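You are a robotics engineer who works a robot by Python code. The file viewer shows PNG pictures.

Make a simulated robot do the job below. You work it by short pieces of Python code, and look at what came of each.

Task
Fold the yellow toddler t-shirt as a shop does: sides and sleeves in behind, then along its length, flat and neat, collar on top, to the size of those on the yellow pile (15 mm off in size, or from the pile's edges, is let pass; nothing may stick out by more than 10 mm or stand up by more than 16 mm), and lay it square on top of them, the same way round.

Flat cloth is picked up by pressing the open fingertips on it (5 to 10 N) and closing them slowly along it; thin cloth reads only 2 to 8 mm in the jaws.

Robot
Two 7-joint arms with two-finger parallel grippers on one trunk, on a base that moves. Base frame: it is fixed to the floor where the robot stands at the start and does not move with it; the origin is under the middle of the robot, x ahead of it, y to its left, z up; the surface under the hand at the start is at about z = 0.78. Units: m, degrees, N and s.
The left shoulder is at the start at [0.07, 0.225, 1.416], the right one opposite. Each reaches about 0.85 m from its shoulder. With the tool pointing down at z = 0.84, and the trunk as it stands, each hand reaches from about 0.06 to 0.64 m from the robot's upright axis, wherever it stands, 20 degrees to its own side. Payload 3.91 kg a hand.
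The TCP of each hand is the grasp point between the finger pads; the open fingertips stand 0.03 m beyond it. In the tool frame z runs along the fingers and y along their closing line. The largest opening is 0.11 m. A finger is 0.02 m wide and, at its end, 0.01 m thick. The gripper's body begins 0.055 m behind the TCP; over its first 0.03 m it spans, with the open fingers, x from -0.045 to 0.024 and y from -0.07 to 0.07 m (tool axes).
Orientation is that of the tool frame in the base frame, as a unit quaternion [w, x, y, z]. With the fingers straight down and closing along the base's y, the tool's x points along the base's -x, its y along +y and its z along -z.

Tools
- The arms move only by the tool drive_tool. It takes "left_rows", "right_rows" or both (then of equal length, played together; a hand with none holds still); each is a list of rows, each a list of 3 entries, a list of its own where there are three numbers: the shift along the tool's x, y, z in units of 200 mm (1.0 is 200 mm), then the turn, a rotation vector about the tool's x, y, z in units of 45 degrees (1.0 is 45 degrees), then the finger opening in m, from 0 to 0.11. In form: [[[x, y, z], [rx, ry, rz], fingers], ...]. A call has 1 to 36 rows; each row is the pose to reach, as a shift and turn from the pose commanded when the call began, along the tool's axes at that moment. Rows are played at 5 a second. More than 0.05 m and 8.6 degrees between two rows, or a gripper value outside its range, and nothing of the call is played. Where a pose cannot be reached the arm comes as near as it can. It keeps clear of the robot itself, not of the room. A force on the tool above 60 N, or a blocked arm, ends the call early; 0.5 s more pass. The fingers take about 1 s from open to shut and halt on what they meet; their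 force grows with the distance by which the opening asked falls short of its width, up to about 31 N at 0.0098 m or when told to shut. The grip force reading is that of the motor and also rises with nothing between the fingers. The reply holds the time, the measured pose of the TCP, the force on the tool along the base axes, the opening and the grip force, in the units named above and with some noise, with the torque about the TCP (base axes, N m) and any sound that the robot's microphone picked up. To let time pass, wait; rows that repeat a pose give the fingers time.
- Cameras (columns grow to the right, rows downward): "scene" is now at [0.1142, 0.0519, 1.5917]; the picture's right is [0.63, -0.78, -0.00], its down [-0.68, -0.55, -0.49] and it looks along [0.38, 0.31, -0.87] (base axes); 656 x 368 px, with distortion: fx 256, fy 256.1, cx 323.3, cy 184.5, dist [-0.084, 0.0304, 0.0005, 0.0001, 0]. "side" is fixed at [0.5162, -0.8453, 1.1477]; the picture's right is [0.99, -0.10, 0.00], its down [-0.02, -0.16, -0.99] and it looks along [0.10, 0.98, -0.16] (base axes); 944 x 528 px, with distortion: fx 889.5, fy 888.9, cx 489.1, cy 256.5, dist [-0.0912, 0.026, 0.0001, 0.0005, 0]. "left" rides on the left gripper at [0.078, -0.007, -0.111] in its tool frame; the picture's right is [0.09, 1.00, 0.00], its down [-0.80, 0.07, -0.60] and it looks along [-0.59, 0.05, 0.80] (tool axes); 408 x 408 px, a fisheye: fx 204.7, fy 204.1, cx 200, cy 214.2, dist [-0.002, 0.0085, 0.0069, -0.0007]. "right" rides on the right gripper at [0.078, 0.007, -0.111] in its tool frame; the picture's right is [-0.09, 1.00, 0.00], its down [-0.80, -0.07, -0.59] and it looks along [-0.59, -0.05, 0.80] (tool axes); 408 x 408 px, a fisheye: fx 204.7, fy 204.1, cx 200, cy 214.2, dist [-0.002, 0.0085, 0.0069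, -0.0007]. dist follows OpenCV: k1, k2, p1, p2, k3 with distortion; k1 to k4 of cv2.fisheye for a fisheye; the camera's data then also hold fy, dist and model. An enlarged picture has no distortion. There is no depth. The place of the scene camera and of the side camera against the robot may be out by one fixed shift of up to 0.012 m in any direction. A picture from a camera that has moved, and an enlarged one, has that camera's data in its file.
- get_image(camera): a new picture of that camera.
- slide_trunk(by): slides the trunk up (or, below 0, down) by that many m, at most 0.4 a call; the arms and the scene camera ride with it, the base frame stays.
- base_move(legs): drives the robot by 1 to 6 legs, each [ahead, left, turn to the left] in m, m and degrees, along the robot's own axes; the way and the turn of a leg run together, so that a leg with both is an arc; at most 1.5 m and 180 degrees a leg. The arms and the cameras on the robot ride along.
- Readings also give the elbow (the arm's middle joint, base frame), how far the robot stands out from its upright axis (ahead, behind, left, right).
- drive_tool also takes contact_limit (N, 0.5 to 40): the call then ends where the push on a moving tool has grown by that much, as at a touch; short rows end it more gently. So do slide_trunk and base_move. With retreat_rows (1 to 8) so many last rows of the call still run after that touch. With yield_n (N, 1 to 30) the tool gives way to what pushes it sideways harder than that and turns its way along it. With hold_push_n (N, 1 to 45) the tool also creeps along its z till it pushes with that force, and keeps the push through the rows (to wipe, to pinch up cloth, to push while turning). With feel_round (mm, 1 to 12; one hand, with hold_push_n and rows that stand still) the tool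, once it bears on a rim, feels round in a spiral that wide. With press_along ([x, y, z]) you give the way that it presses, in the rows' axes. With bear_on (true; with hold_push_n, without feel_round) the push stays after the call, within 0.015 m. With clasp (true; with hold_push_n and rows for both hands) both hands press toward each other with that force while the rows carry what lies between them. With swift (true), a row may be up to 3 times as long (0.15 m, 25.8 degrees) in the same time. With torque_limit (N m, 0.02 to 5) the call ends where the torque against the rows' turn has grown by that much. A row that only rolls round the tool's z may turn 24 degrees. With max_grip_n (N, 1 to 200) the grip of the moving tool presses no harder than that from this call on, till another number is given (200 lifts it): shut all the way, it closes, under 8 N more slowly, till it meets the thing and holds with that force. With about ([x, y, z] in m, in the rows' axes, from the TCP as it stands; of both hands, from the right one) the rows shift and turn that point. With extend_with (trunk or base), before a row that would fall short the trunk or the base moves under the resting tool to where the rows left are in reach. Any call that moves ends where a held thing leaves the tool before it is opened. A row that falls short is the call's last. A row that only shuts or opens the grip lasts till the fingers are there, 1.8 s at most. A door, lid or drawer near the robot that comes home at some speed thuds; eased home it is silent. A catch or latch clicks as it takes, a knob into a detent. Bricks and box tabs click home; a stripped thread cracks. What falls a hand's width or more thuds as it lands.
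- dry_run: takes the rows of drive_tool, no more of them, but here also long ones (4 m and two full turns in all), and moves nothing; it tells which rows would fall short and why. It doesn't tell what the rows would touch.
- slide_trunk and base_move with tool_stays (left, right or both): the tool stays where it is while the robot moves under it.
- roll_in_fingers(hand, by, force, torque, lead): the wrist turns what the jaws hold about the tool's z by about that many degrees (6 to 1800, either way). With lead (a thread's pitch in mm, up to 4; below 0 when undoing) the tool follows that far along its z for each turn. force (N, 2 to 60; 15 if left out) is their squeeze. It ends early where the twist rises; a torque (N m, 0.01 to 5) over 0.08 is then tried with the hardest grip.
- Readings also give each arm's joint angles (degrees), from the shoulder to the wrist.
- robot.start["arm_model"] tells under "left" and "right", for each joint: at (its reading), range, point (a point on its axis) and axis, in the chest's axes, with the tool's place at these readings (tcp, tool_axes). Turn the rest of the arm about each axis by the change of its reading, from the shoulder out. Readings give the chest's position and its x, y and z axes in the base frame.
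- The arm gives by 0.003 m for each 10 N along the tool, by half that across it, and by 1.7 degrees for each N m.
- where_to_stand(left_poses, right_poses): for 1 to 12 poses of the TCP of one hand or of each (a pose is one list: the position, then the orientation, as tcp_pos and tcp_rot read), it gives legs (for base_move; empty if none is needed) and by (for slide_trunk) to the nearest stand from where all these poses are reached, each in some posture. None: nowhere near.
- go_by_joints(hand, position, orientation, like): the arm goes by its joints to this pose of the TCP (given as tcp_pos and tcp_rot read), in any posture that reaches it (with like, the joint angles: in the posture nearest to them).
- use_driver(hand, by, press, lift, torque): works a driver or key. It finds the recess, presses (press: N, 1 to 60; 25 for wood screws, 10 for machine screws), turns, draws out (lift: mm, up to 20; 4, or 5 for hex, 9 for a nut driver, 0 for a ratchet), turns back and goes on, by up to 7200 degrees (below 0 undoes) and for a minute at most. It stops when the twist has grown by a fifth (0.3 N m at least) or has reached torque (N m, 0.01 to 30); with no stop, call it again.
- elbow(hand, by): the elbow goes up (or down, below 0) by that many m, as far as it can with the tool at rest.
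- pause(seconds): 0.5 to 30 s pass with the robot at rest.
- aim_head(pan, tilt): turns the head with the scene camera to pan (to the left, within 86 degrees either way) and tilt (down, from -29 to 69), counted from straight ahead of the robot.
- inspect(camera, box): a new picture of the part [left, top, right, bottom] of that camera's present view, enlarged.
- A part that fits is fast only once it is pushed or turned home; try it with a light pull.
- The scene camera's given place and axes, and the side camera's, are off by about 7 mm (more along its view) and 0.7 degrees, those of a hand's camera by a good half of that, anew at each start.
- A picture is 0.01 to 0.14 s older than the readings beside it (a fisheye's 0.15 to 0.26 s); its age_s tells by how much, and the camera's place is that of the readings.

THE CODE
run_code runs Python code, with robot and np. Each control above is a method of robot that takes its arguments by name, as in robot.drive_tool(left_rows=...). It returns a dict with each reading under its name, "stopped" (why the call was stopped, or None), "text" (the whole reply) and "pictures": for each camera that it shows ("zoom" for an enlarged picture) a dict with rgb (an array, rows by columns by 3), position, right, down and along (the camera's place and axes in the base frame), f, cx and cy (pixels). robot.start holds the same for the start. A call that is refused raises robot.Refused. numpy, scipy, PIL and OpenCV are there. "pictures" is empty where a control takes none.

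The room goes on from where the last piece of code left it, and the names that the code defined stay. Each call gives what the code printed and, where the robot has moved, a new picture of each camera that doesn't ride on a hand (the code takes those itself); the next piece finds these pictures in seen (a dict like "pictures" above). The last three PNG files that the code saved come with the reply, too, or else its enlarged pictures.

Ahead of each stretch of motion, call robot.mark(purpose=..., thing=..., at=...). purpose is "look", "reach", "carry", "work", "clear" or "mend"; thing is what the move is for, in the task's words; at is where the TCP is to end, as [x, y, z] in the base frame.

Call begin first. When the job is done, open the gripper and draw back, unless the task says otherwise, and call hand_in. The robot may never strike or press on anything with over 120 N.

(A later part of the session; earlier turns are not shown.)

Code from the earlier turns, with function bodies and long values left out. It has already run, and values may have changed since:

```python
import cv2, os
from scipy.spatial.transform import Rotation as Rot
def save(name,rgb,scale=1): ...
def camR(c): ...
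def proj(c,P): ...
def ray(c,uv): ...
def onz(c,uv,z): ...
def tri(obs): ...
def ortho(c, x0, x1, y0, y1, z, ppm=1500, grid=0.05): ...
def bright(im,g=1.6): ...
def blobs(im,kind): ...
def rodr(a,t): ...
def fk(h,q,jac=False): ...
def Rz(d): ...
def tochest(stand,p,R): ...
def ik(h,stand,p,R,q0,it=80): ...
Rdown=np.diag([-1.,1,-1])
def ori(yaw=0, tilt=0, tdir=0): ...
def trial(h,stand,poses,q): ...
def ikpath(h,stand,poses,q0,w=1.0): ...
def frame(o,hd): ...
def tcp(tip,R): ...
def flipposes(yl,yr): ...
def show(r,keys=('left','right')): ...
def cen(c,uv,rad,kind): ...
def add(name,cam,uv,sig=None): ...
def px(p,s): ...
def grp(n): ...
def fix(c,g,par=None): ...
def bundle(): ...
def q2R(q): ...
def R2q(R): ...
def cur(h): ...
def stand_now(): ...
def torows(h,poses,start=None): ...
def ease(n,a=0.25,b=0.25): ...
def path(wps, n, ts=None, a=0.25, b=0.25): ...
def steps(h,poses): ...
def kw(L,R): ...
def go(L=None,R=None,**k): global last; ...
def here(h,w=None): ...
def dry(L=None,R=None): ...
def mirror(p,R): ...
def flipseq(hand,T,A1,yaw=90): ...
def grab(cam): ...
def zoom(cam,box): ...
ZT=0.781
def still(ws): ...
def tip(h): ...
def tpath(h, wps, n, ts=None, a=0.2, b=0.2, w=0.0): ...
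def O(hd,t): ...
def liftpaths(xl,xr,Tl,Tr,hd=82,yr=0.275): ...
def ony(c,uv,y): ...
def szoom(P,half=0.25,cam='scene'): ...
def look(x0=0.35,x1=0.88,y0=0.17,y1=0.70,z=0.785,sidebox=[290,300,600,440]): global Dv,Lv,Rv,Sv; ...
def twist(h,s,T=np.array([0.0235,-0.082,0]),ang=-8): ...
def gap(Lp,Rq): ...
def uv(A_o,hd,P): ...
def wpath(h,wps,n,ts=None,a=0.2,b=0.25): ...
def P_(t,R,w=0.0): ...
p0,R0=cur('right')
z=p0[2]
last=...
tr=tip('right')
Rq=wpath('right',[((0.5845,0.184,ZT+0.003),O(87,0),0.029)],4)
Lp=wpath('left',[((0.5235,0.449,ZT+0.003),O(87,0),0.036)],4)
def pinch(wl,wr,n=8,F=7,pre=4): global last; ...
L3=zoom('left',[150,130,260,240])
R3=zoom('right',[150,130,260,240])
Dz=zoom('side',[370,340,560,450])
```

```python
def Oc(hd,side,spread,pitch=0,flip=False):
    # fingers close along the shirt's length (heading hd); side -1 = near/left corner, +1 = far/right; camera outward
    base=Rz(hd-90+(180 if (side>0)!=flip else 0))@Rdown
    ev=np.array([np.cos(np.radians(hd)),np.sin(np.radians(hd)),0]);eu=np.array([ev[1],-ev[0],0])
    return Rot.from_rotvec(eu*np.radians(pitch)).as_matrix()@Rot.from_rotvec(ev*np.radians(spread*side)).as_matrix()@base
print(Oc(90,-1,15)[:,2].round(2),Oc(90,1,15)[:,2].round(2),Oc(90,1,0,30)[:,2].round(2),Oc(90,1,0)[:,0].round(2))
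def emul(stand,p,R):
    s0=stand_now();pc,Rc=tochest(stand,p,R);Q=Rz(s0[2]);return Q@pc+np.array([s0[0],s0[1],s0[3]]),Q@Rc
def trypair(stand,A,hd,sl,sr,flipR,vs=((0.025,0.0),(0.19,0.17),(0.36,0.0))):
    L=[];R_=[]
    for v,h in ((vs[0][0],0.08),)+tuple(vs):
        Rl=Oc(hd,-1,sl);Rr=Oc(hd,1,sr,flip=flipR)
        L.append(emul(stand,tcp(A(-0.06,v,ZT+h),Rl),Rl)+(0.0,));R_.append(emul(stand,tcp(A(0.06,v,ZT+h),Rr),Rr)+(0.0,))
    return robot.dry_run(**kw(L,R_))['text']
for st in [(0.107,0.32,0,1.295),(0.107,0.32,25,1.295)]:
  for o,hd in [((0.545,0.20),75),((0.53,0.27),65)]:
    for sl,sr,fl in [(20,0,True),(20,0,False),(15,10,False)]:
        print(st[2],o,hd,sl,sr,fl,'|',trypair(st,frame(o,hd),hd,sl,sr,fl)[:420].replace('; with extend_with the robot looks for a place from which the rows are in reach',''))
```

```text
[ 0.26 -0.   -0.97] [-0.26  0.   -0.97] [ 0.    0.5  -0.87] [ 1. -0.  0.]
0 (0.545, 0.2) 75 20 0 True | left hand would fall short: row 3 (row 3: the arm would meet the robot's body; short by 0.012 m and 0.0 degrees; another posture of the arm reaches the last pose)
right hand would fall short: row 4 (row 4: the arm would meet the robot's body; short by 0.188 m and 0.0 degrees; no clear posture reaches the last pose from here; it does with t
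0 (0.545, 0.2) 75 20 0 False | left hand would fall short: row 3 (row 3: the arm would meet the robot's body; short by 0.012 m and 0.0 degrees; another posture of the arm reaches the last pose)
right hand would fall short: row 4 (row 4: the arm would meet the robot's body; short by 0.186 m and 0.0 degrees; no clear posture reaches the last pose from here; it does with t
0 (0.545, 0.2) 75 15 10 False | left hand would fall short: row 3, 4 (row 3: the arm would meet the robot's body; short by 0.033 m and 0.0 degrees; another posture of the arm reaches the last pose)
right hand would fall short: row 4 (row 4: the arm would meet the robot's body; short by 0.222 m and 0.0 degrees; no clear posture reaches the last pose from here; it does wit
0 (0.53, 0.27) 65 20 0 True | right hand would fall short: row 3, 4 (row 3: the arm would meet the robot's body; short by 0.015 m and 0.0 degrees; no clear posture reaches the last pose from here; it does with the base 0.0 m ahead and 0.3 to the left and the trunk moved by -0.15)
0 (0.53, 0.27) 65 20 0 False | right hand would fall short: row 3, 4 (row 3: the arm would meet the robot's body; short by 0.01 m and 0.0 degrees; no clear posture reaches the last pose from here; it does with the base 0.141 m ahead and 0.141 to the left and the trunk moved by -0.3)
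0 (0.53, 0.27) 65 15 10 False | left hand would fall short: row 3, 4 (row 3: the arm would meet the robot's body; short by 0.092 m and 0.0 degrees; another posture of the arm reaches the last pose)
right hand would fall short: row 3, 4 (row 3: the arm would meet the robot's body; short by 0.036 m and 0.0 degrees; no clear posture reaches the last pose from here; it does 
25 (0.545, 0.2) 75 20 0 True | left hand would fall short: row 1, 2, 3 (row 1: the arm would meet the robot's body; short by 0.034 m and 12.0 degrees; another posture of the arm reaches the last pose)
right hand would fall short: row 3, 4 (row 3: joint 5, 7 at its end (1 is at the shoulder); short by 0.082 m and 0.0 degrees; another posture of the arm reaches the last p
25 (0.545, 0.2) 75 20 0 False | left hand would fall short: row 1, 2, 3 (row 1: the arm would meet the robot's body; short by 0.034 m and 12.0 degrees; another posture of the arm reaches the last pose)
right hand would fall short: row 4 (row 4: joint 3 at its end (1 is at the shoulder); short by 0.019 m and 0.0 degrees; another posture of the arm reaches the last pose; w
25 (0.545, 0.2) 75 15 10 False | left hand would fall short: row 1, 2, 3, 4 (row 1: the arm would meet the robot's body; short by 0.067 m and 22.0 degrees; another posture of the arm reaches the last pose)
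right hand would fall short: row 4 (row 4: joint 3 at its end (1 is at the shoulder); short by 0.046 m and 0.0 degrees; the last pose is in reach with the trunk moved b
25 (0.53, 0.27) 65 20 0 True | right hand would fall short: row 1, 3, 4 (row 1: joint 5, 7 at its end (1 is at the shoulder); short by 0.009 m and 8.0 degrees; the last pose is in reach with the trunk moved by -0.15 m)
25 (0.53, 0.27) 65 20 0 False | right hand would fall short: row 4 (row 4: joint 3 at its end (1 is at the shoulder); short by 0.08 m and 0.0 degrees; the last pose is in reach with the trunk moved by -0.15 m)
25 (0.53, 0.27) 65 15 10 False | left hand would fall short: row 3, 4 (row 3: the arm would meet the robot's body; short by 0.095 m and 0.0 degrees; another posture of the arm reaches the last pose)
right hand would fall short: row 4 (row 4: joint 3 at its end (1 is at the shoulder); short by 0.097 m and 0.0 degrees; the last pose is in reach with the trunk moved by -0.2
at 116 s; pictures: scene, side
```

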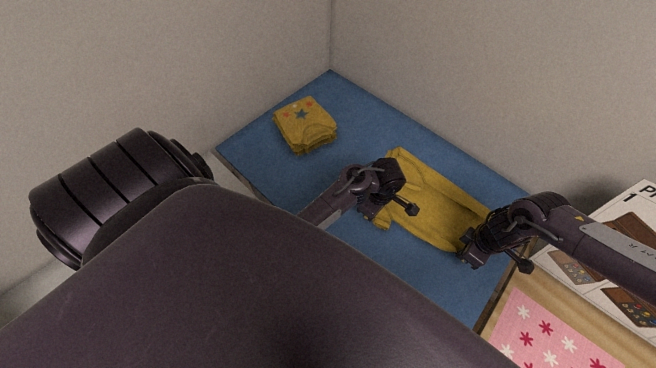

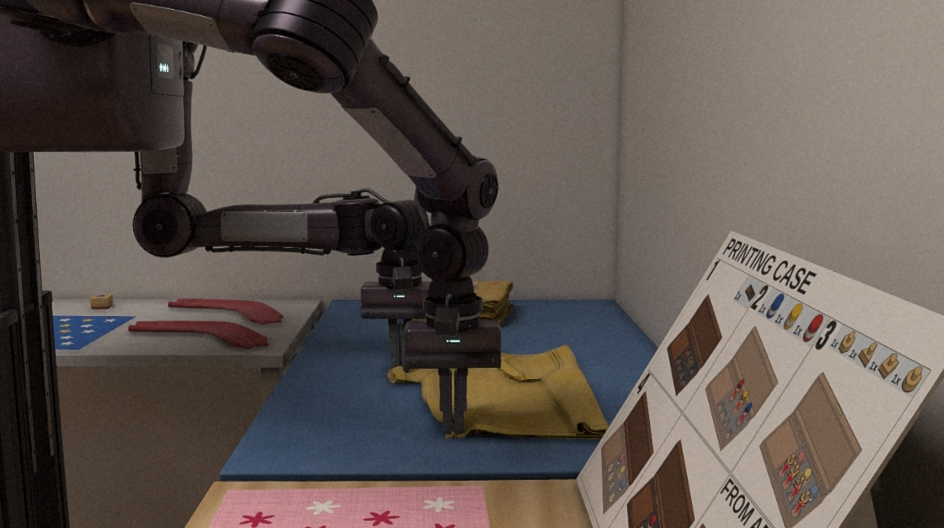

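```python
import re
def short(t): return re.sub(r' \(1 is at the shoulder\)|; with extend_with the robot looks for a place from which the rows are in reach|would fall short','',t).replace('\n',' || ')[:520]
def pairposes(A,hd,seq,sl,sr,fl=False):
    out=[]
    for v,h,pt in seq:
        Rl=Oc(hd,-1,sl,pt);Rr=Oc(hd,1,sr,pt,flip=fl)
        out.append(((tcp(A(-0.06,v,ZT+h),Rl),Rl),(tcp(A(0.06,v,ZT+h),Rr),Rr)))
    return out
def emdry(stand,pp):
    L=[emul(stand,*a)+(0.0,) for a,b in pp];R_=[emul(stand,*b)+(0.0,) for a,b in pp]
    return short(robot.dry_run(**kw(L,R_))['text'])
for o,hd in [((0.47,0.30),57)]:
  A=frame(o,hd)
  for st in [(0.115,0.32,15,1.295),(0.115,0.32,25,1.27),(0.115,0.32,35,1.27)]:
    for sl,sr,fl in [(15,5,True),(15,5,False)]:
        pp=pairposes(A,hd,[(0.025,0.06,0),(0.025,0,0),(0.11,0.11,0),(0.2,0.14,0),(0.3,0.09,0),(0.36,0.02,0)],sl,sr,fl)
        print(st[2],fl,'|',emdry(st,pp))
        for k,h,q0 in((0,'left',[10,15,-50,90,20,-70,0]),(1,'right',[10,15,-50,90,0,-70,0 if fl else -140])):
            o_=ikpath(h,st,[p[k] for p in pp],q0);print('    ',h,[ (round(x[1],3),x[0].round(0).astype(int).tolist()) for x in (o_[1],o_[3],o_[5])])
```

```text
15 True | left hand : row 6 (row 6: the arm would meet the robot's body; short by 0.092 m and 0.0 degrees; another posture of the arm reaches the last pose) || right hand : row 1, 2, 3, 4, 5, 6 (row 1: joint 5, 7 at its end; short by 0.014 m and 17.0 degrees; no clear posture reaches the last pose from here; it does with the base 0.1 m ahead and 0.0 to the left and the trunk moved by -0.3)
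     left [(np.float64(0.0), [-11, 7, -47, 105, 11, -77, -12]), (np.float64(0.0), [0, -6, -18, 114, 11, -103, -41]), (np.float64(0.0), [16, -10, 10, 78, 2, -84, -58])]
     right [(np.float64(0.0), [-4, 0, -17, 98, 29, -97, 37]), (np.float64(0.0), [27, -13, -19, 80, 7, -111, 64]), (np.float64(0.036), [57, -20, -15, 13, -18, -64, 90])]
15 False | left hand : row 6 (row 6: the arm would meet the robot's body; short by 0.092 m and 0.0 degrees; another posture of the arm reaches the last pose) || right hand : row 5, 6 (row 5: the arm would meet the robot's body; short by 0.016 m and 0.0 degrees; no clear posture reaches the last pose from here; it does with the base 0.1 m ahead and 0.0 to the left and the trunk moved by -0.15)
     left [(np.float64(0.0), [-11, 7, -47, 105, 11, -77, -12]), (np.float64(0.0), [0, -6, -18, 114, 11, -103, -41]), (np.float64(0.0), [16, -10, 10, 78, 2, -84, -58])]
     right [(np.float64(0.0), [-6, -1, -13, 99, 14, -97, -133]), (np.float64(0.0), [27, -13, -19, 80, 6, -111, -116]), (np.float64(0.036), [57, -20, -15, 13, -18, -64, -90])]
25 True | left hand : row 3, 5, 6 (row 3: the arm would meet the robot's body; short by 0.012 m and 0.0 degrees; another posture of the arm reaches the last pose) || right hand : row 1, 2, 3, 4, 5, 6 (row 1: joint 5, 7 at its end; short by 0.027 m and 25.0 degrees; the last pose is in reach with the trunk moved by -0.05 m)
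     left [(np.float64(0.0), [-6, 3, -53, 103, 10, -82, -15]), (np.float64(0.0), [7, -9, -27, 108, 12, -106, -41]), (np.float64(0.0), [23, -13, 0, 70, 2, -85, -56])]
     right [(np.float64(0.0), [-12, 2, -8, 110, 28, -101, 39]), (np.float64(0.011), [19, -8, -9, 94, 0, -112, 69]), (np.float64(0.005), [63, -16, -3, 7, 0, -71, 73])]
25 False | left hand : row 3, 5, 6 (row 3: the arm would meet the robot's body; short by 0.012 m and 0.0 degrees; another posture of the arm reaches the last pose) || right hand : row 6 (row 6: joint 3 at its end; short by 0.042 m and 0.0 degrees; the last pose is in reach with the trunk moved by -0.05 m)
     left [(np.float64(0.0), [-6, 3, -53, 103, 10, -82, -15]), (np.float64(0.0), [7, -9, -27, 108, 12, -106, -41]), (np.float64(0.0), [23, -13, 0, 70, 2, -85, -56])]
     right [(np.float64(0.0), [-13, -1, -4, 110, 16, -100, -134]), (np.float64(0.011), [19, -8, -9, 94, 0, -112, -111]), (np.float64(0.005), [63, -16, -3, 7, 0, -71, -107])]
35 True | left hand : row 4, 5, 6 (row 4: the arm would meet the robot's body; short by 0.093 m and 0.0 degrees; another posture of the arm reaches the last pose) || right hand : row 1, 2, 3, 4, 5, 6 (row 1: joint 5, 7 at its end; short by 0.04 m and 28.0 degrees; another posture of the arm reaches the last pose)
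     left [(np.float64(0.0), [-3, -2, -58, 97, 6, -82, -17]), (np.float64(0.0), [11, -14, -34, 99, 12, -104, -43]), (np.float64(0.0), [30, -17, -7, 57, -6, -81, -48])]
     right [(np.float64(0.0), [-19, 0, 3, 116, 31, -100, 34]), (np.float64(0.015), [11, -4, 1, 105, 0, -112, 68]), (np.float64(0.0), [44, -7, 0, 41, 1, -87, 72])]
35 False | left hand : row 4, 5, 6 (row 4: the arm would meet the robot's body; short by 0.093 m and 0.0 degrees; another posture of the arm reaches the last pose)
     left [(np.float64(0.0), [-3, -2, -58, 97, 6, -82, -17]), (np.float64(0.0), [11, -14, -34, 99, 12, -104, -43]), (np.float64(0.0), [30, -17, -7, 57, -6, -81, -48])]
     right [(np.float64(0.0), [-20, -4, 7, 116, 19, -99, -139]), (np.float64(0.015), [11, -4, 1, 105, 0, -112, -112]), (np.float64(0.0), [44, -7, 0, 41, 0, -87, -107])]
at 116 s; pictures: scene, side
```

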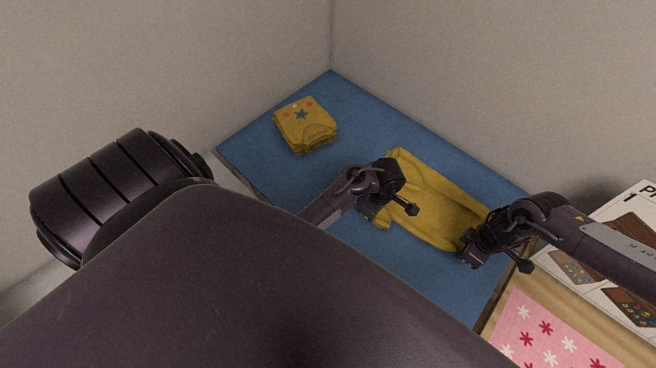

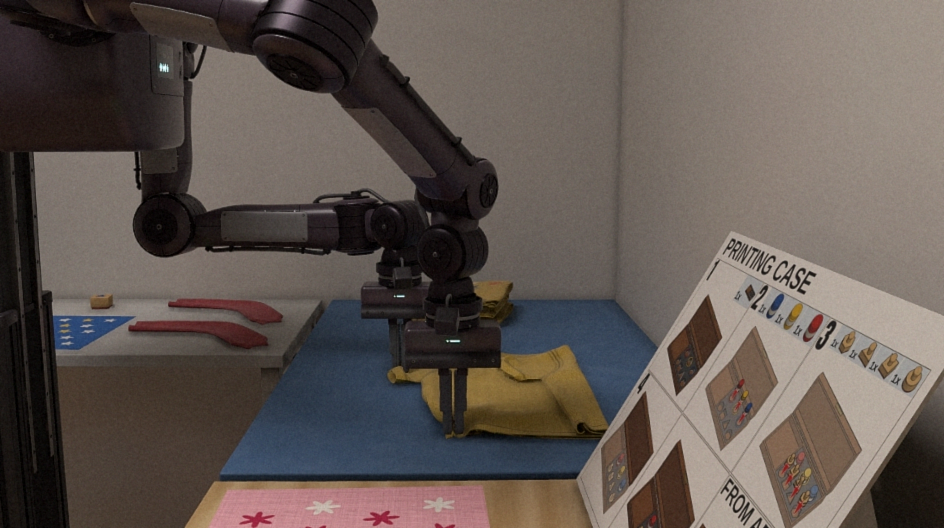

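```python
def sbs(d,sl,sr,hd=0,x=0.56,z=0.83,pt=0,fl=False,fll=False):
    A=frame((x,0.32),hd);Rl=Oc(hd,-1,sl,pt,flip=fll);Rr=Oc(hd,1,sr,pt,flip=fl)
    L=[(tcp(A(-k/2,0,z),Rl),Rl,0.04) for k in (0.3,0.22,(0.22+d)/2,d)];R_=[(tcp(A(k/2,0,z),Rr),Rr,0.04) for k in (0.3,0.22,(0.22+d)/2,d)]
    return short(robot.dry_run(**kw(L,R_))['text'])[:330]
for hd in (30,):
  for d,sl,sr in [(0.12,0,0),(0.12,10,10),(0.12,20,10),(0.12,20,20),(0.14,10,10)]:
    print(hd,d,sl,sr,'|',sbs(d,sl,sr,hd))
```

```text
30 0.12 0 0 | left hand : row 1, 2, 3, 4 (row 1: the arm would meet the robot's body; short by 0.02 m and 47.0 degrees; another posture of the arm reaches the last pose)
30 0.12 10 10 | every row is in reach
30 0.12 20 10 | every row is in reach
30 0.12 20 20 | every row is in reach
30 0.14 10 10 | every row is in reach
at 116 s; pictures: scene, side
```

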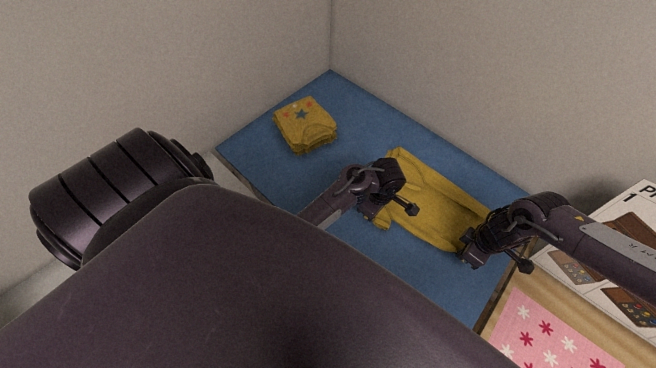

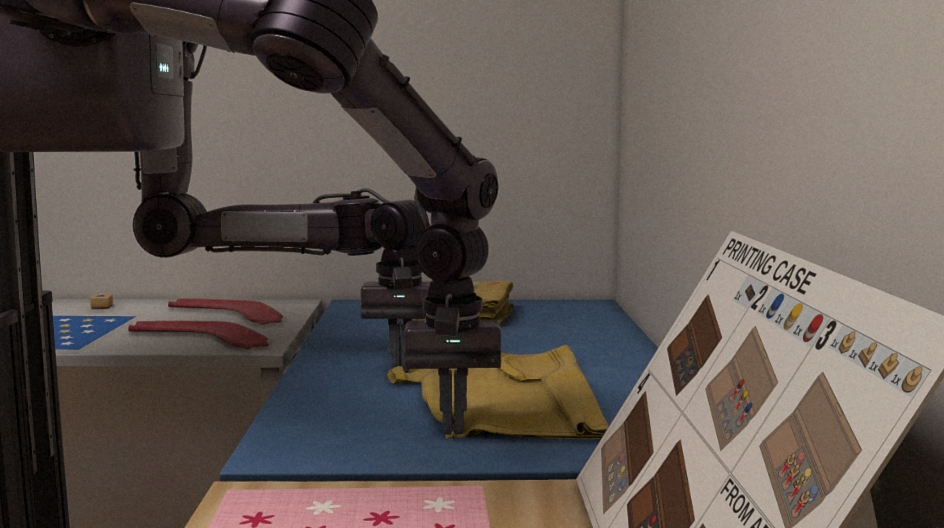

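```python
def test1(stand,A,hd,v,h,pt,sl,sr,half=0.06):
    Rl=Oc(hd,-1,sl,pt);Rr=Oc(hd,1,sr,pt)
    L=[emul(stand,tcp(A(-k,v,ZT+h+e),Rl),Rl)+(0.04,) for k,e in ((0.14,0.04),(0.10,0.02),(half,0))]
    R_=[emul(stand,tcp(A(k,v,ZT+h+e),Rr),Rr)+(0.04,) for k,e in ((0.10,0.04),(0.08,0.02),(half,0))]
    return short(robot.dry_run(**kw(L,R_))['text'])[:300]
A=frame((0.48,0.29),58)
for hdg in (15,30,45):
    st=(0.12,0.32,hdg,1.295)
    print(hdg,'hem',test1(st,A,58,0.025,0,0,12,10))
    print(hdg,'mid',test1(st,A,58,0.2,0.14,10,12,10))
    print(hdg,'col',test1(st,A,58,0.35,0,0,12,10))
AP=frame((0.612,0.717),73)
for hdg in (45,58):
    st=(0.14,0.33,hdg,1.295)
    print(hdg,'pile far',test1(st,AP,73,0.19,0.25,45,10,10))
    print(hdg,'pile near',test1(st,AP,73,0.04,0.08,30,10,10))
```

```text
15 hem every row is in reach
15 mid left hand : row 1, 2, 3 (row 1: the arm would meet the robot's body; short by 0.052 m and 39.0 degrees; another posture of the arm reaches the last pose)
15 col right hand : row 1, 2, 3 (row 1: the arm is stretched; short by 0.062 m and 11.0 degrees; no clear posture reaches the last pose from here; it does with the base 0.1 m ahead and 0.0 to the left and the trunk moved by -0.15)
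30 hem every row is in reach
30 mid left hand : row 1, 2, 3 (row 1: the arm would meet the robot's body; short by 0.058 m and 41.0 degrees; another posture of the arm reaches the last pose)
30 col every row is in reach
45 hem left hand : row 3 (row 3: the arm would meet the robot's body; short by 0.018 m and 0.0 degrees; another posture of the arm reaches the last pose)
45 mid left hand : row 1, 2, 3 (row 1: the arm would meet the robot's body; short by 0.075 m and 44.0 degrees; the last pose is in reach with the trunk moved by 0.1 m)
45 col left hand : row 3 (row 3: the arm would meet the robot's body; short by 0.027 m and 0.0 degrees; the last pose is in reach with the trunk moved by -0.3 m)
45 pile far every row is in reach
45 pile near every row is in reach
58 pile far every row is in reach
58 pile near every row is in reach
at 116 s; pictures: scene, side
```

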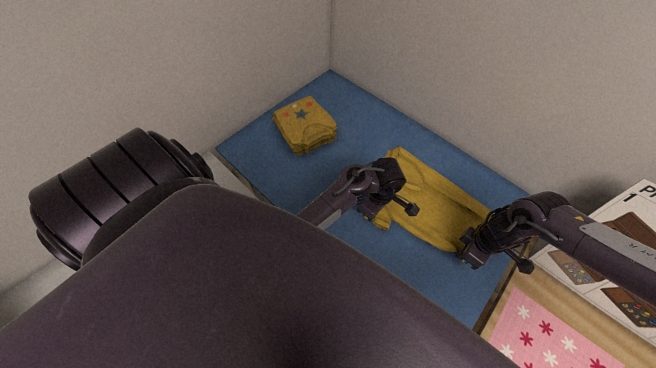

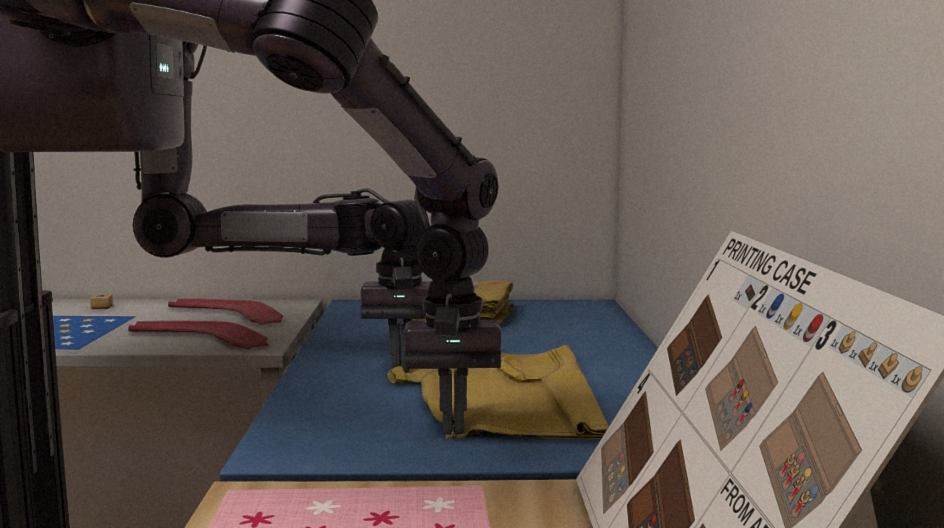

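```python
o0=np.array([0.686,0.157]);h0=86.7;o1=np.array([0.485,0.285]);h1=58.0
Q=Rz(h1-h0)[:2,:2];pole=np.linalg.solve(np.eye(2)-Q,o1-Q@o0);print(pole,uv(o0,h0,tip('left')),uv(o0,h0,tip('right')))
def fr(s): return frame(pole+Rz((h1-h0)*s)[:2,:2]@(o0-pole),h0+(h1-h0)*s),h0+(h1-h0)*s
def dragw(ss):
    Lw=[];Rw=[]
    for s in ss:
        A,hd=fr(s);Lw.append((A(-0.181,0.288,ZT+0.022),O(hd,0)));Rw.append((A(-0.113,0.020,ZT+0.018),O(hd,0)))
    return Lw,Rw
Lw,Rw=dragw([0.03,0.25,0.5,0.75,1.0])
ts=[0,0.1,0.32,0.55,0.78,1]
Lp=tpath('left',Lw,30,ts);Rq=tpath('right',Rw,30,ts);gap(Lp,Rq)
A4=frame(o1,h1)
fl=[P_(A4(-0.15,0.288,ZT+0.08),O(58,0)),P_(A4(-0.08,0.288,ZT+0.11),O(58,0)),P_(A4(0.015,0.288,ZT+0.03),O(58,-10))]
frr=[P_(A4(-0.105,0.02,ZT+0.03),O(58,0)),P_(A4(-0.08,0.02,ZT+0.038),O(58,0)),P_(A4(-0.053,0.02,ZT+0.02),O(58,-15))]
r=dry(Lp+fl,Rq+frr)
```

```text
[0.83566967 0.61384456] [-0.1786  0.2819] [-0.1021  0.0215]
[0.272 0.273 0.274 0.275 0.277 0.278 0.278 0.278 0.277 0.277 0.277 0.277
 0.277 0.277 0.276 0.277 0.277 0.277 0.277 0.276 0.276 0.277 0.277 0.277
 0.277 0.277 0.277 0.277 0.277 0.277]
steps (np.float64(0.1285), np.float64(10.0)) (np.float64(0.0396), np.float64(15.0)) | every row is in reach
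at 116 s; pictures: scene, side
```

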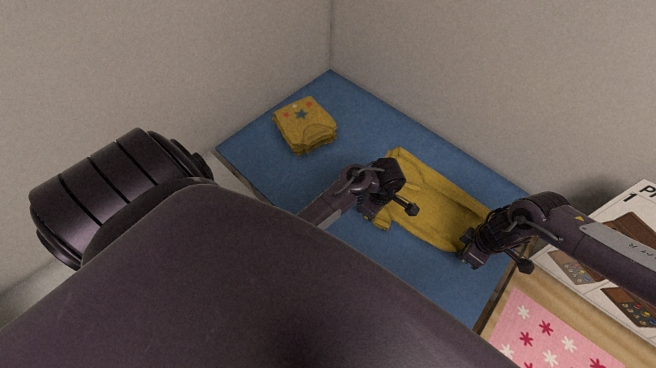

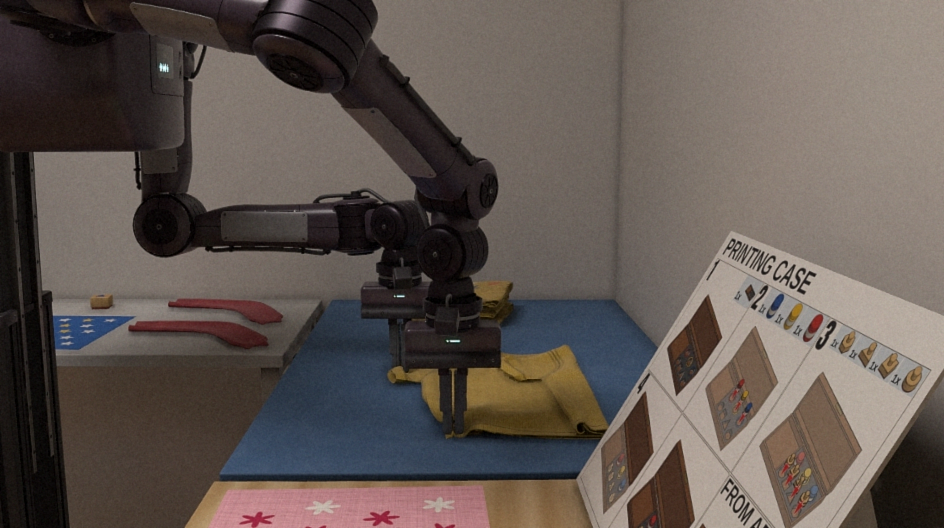

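```python
Lw,Rw=dragw([0.04,0.2,0.38]);ts=[0,0.25,0.6,1]
Lp=tpath('left',Lw,14,ts);Rq=tpath('right',Rw,14,ts)
robot.mark(purpose='carry',thing='slide the t-shirt nearer',at=Lp[-1][0].tolist())
go(Lp,Rq);look(x0=0.37,x1=0.90,y0=0.14,y1=0.67,sidebox=[310,310,610,450])
```

```text
t 119.6 stopped: None
left pos [0.4977 0.5182 0.8305] rot [ 0.    -0.614  0.79   0.001] F [-1.3, -2.0, 0.3] w 0.0022 g 31.5 q [-8.8, -5.4, 5.7, 106.1, -34.7, -98.1, 103.7]
right pos [0.4973 0.2409 0.8268] rot [-0.003 -0.615  0.789  0.001] F [0.5, -0.2, -0.8] w 0.0024 g 9.1 q [76.1, 24.0, -112.5, 95.6, -63.1, -15.2, 84.7]
base [0.1013, 0.3184, -0.0] chest [0.1061, 0.3206, 1.2959]
at 120 s; pictures: scene, side, a.png, b.png, c.png
```

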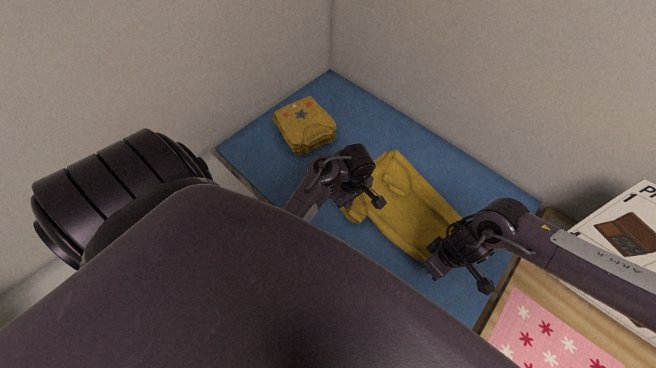

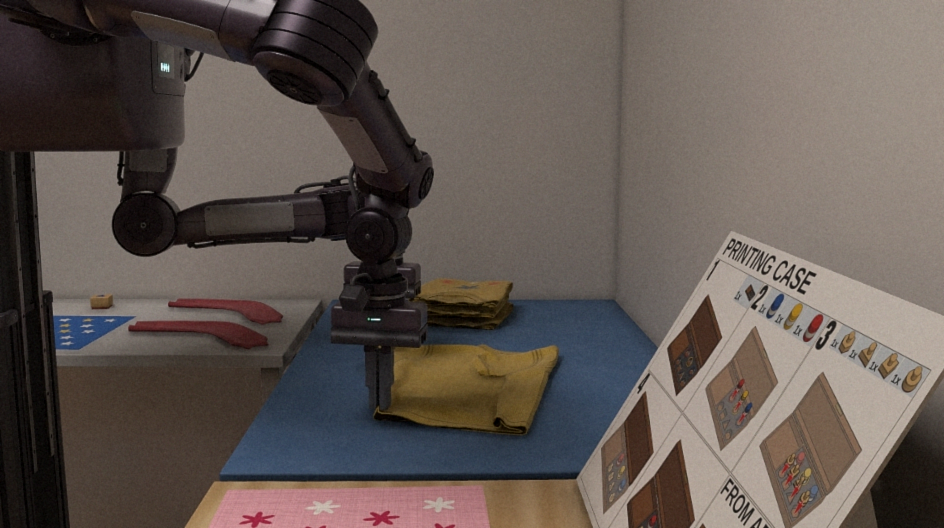

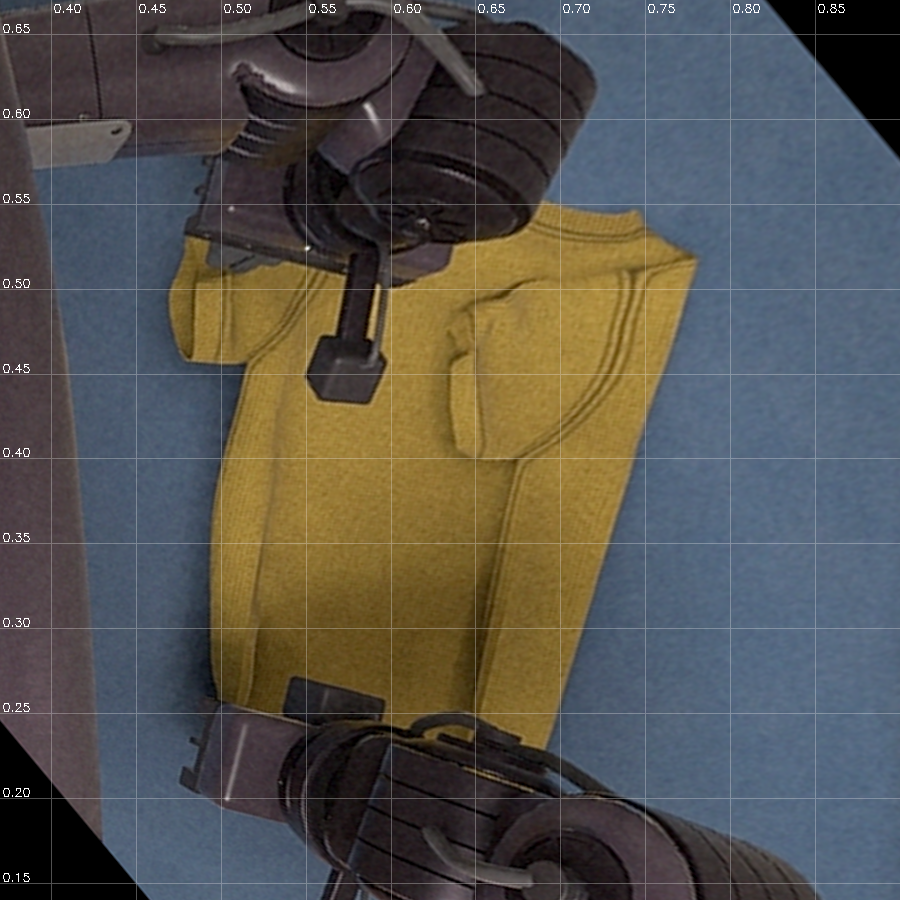

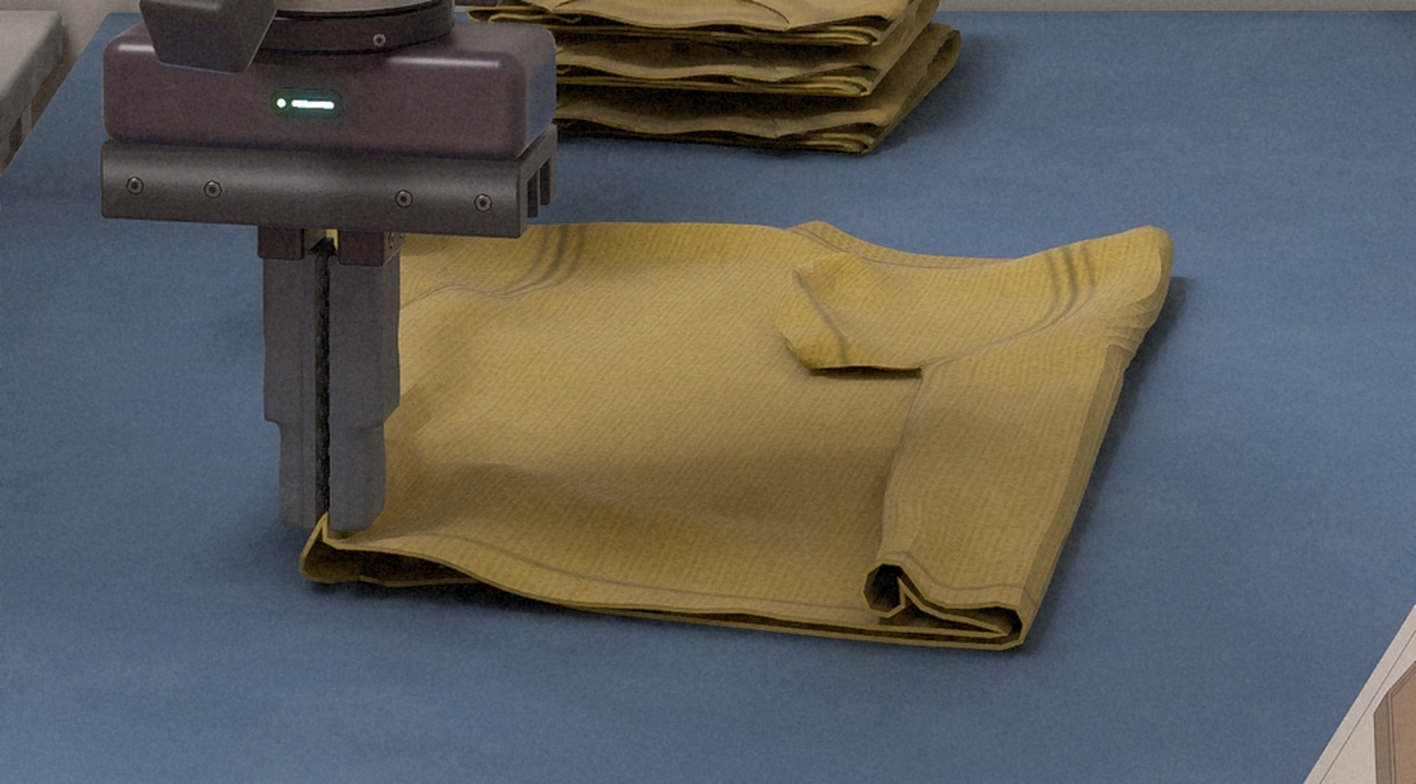

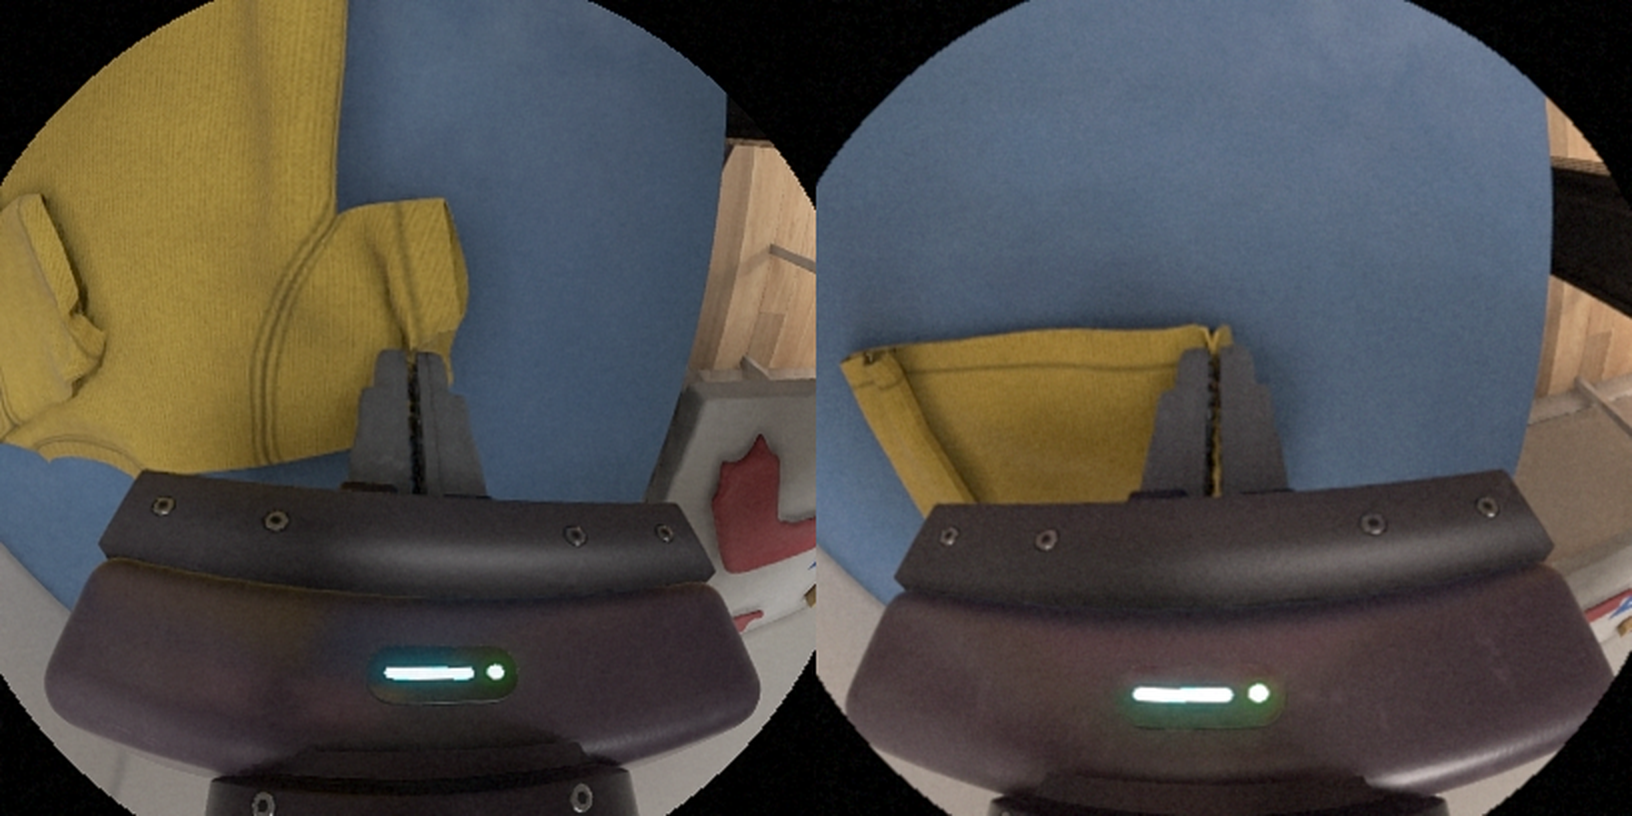

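```python
Lw,Rw=dragw([0.56,0.74,0.93]);ts=[0,0.33,0.66,1]
Lp=tpath('left',Lw,18,ts);Rq=tpath('right',Rw,18,ts)
r=dry(Lp,Rq)
robot.mark(purpose='carry',thing='slide the t-shirt nearer',at=Lp[-1][0].tolist())
go(Lp,Rq);look(x0=0.33,x1=0.83,y0=0.22,y1=0.72,sidebox=[270,300,570,440])
```

```text
steps (np.float64(0.0064), np.float64(1.0)) (np.float64(0.0092), np.float64(1.0)) | every row is in reach
t 124.4 stopped: None
left pos [0.4841 0.6122 0.8326] rot [ 0.001 -0.5    0.866 -0.002] F [-2.0, -0.4, 0.5] w 0.0022 g 31.3 q [-6.1, -10.6, 26.6, 107.0, -45.5, -99.1, 77.3]
right pos [0.4093 0.3469 0.8279] rot [ 0.002 -0.501  0.866  0.   ] F [-2.2, -0.9, 2.2] w 0.0024 g 9.2 q [68.5, 7.7, -108.4, 96.9, -71.1, -24.0, 118.7]
base [0.1013, 0.3184, -0.0] chest [0.1057, 0.3215, 1.295]
at 124 s; pictures: scene, side, a.png, b.png, c.png
```

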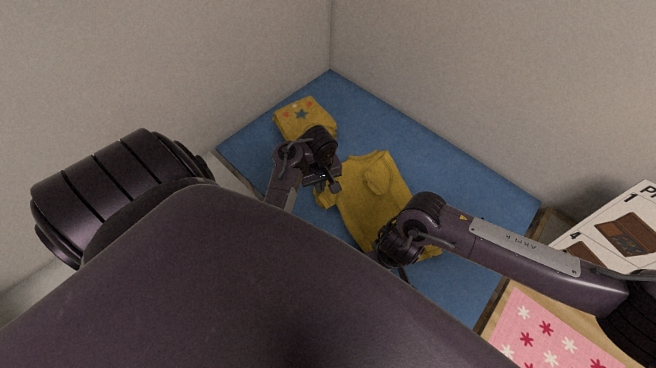

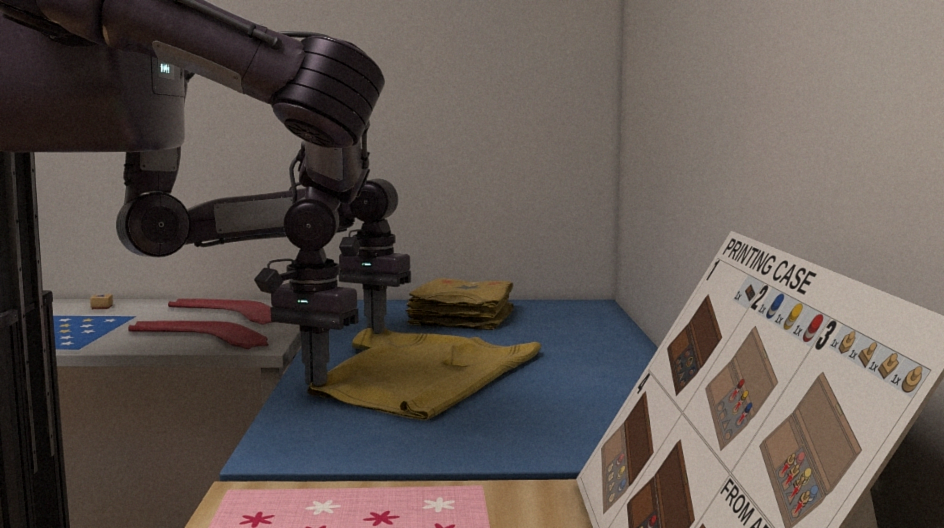

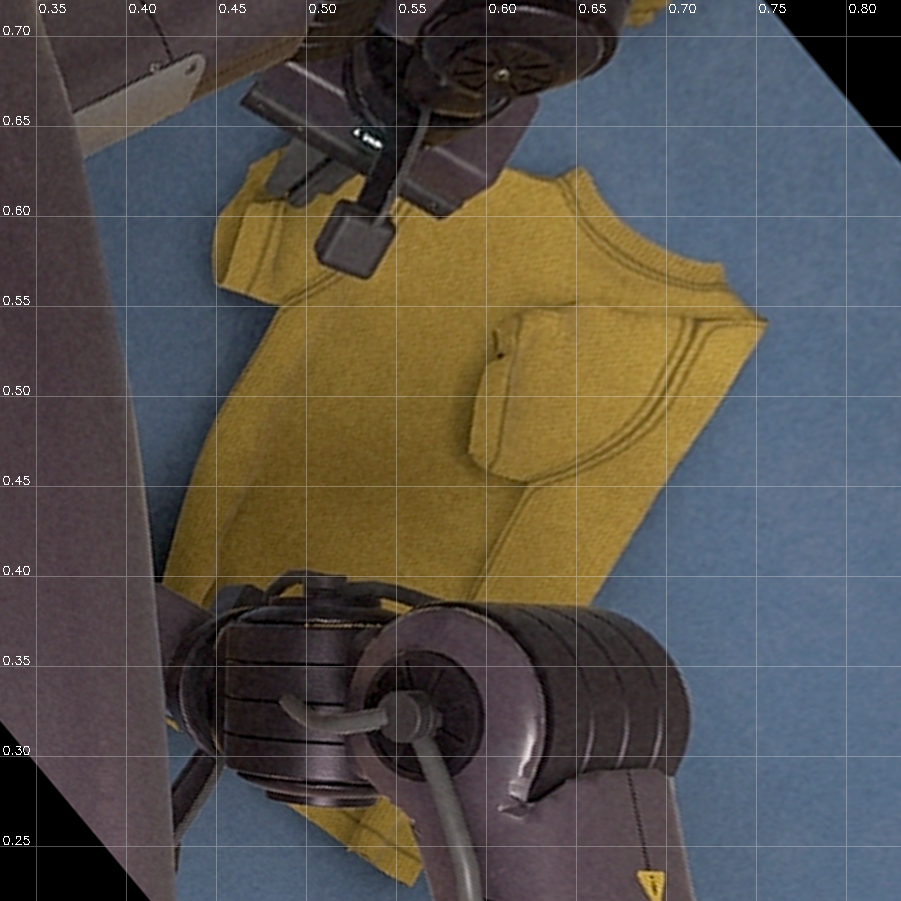

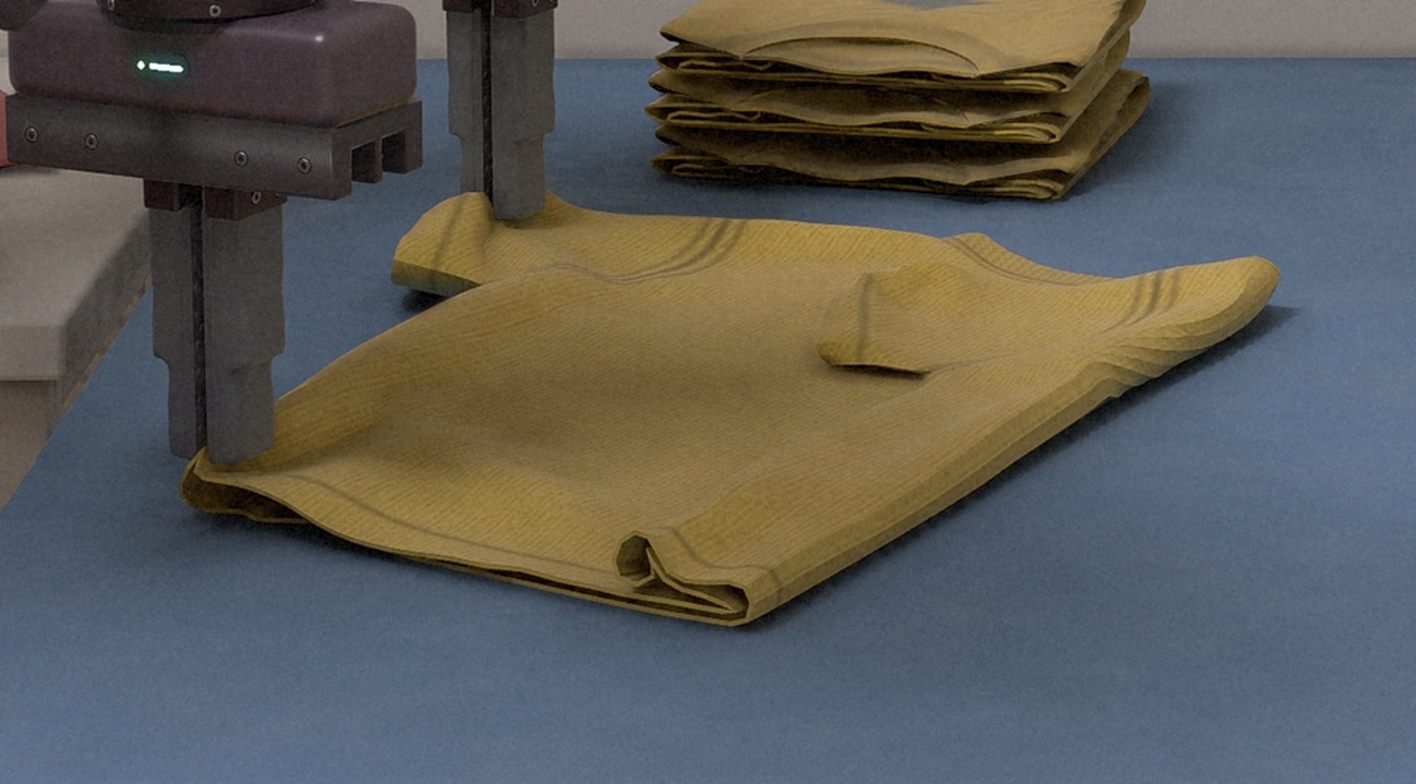

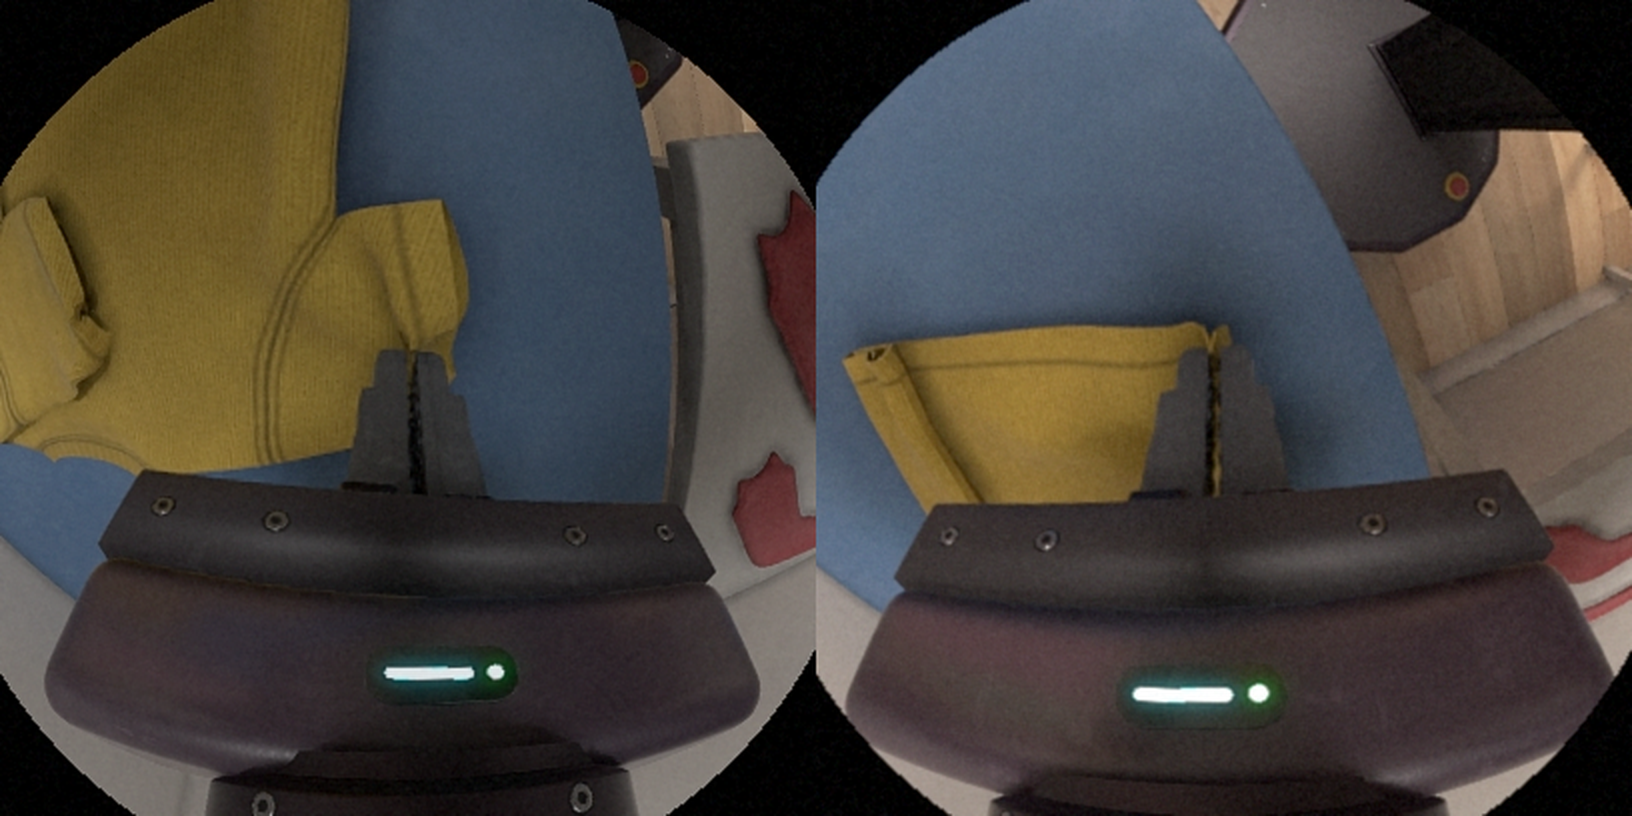

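```python
def rortho(c,o,hd,u0,u1,v0,v1,z,ppm=2200,grid=0.02,lines=()):
    A=frame(o,hd);us=np.arange(u0,u1,1/ppm);vs=np.arange(v1,v0,-1/ppm);U,V=np.meshgrid(us,vs)
    eu=A(1,0,0)-A(0,0,0);ev=A(0,1,0)-A(0,0,0)
    P=A(0,0,z)+U.reshape(-1,1)*eu+V.reshape(-1,1)*ev;q=proj(c,P).astype(np.float32)
    im=cv2.remap(np.ascontiguousarray(c['rgb']),q[:,0].reshape(U.shape),q[:,1].reshape(U.shape),cv2.INTER_CUBIC);im=bright(im,1.25);ov=im.copy()
    gu=np.arange(np.ceil(u0/grid-1e-6),u1/grid)*grid;gv=np.arange(np.ceil(v0/grid-1e-6),v1/grid)*grid
    for g in gu: x=int(round((g-u0)*ppm));cv2.line(ov,(x,0),(x,im.shape[0]),(255,255,255),1)
    for g in gv: y=int(round((v1-g)*ppm));cv2.line(ov,(0,y),(im.shape[1],y),(255,255,255),1)
    im=cv2.addWeighted(im,0.78,ov,0.22,0)
    for g in gu: cv2.putText(im,'%d'%round(g*1000),(int((g-u0)*ppm)+2,12),0,0.38,(255,255,255),1)
    for g in gv: cv2.putText(im,'%d'%round(g*1000),(2,int((v1-g)*ppm)-2),0,0.38,(255,255,255),1)
    for a,b in lines: cv2.line(im,(int((a[0]-u0)*ppm),int((v1-a[1])*ppm)),(int((b[0]-u0)*ppm),int((v1-b[1])*ppm)),(255,0,0),1)
    return im
o5=(0.487,0.275);h5=57
save('a.png',np.hstack([rortho(Sv,o5,h5,-0.22,0.12,-0.03,0.42,0.790,1700),rortho(Lv,o5,h5,-0.22,0.12,-0.03,0.42,0.790,1700),rortho(Rv,o5,h5,-0.22,0.12,-0.03,0.42,0.790,1700)]))
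print(uv(o5,h5,tip('left')),uv(o5,h5,tip('right')))
for nm,b,s in [('far shoulder corner',(1275,265),(767,321)),('far hem corner',(748,615),(414,884)),('near neck',(975,234),(581,167))]:
    Pp=np.array([0.33+s[0]/1800,0.72-s[1]/1800,0.785]);P,res=tri([(Sv,proj(Sv,Pp)[0]),(Dv,px(b,1.5))]);print(nm,P.round(4),uv(o5,h5,P),np.round(res,4))
```

```text
[-0.186   0.2812] [-0.1043  0.0181]
far shoulder corner [0.7452 0.5384 0.7988] [0.0731 0.3615] [0. 0.]
far hem corner [0.5566 0.2293 0.7871] [ 0.0832 -0.0004] [0.0021 0.0021]
near neck [0.6499 0.6255 0.7903] [-0.0542  0.3827] [0.0004 0.0004]
at 124 s; pictures: a.png
```

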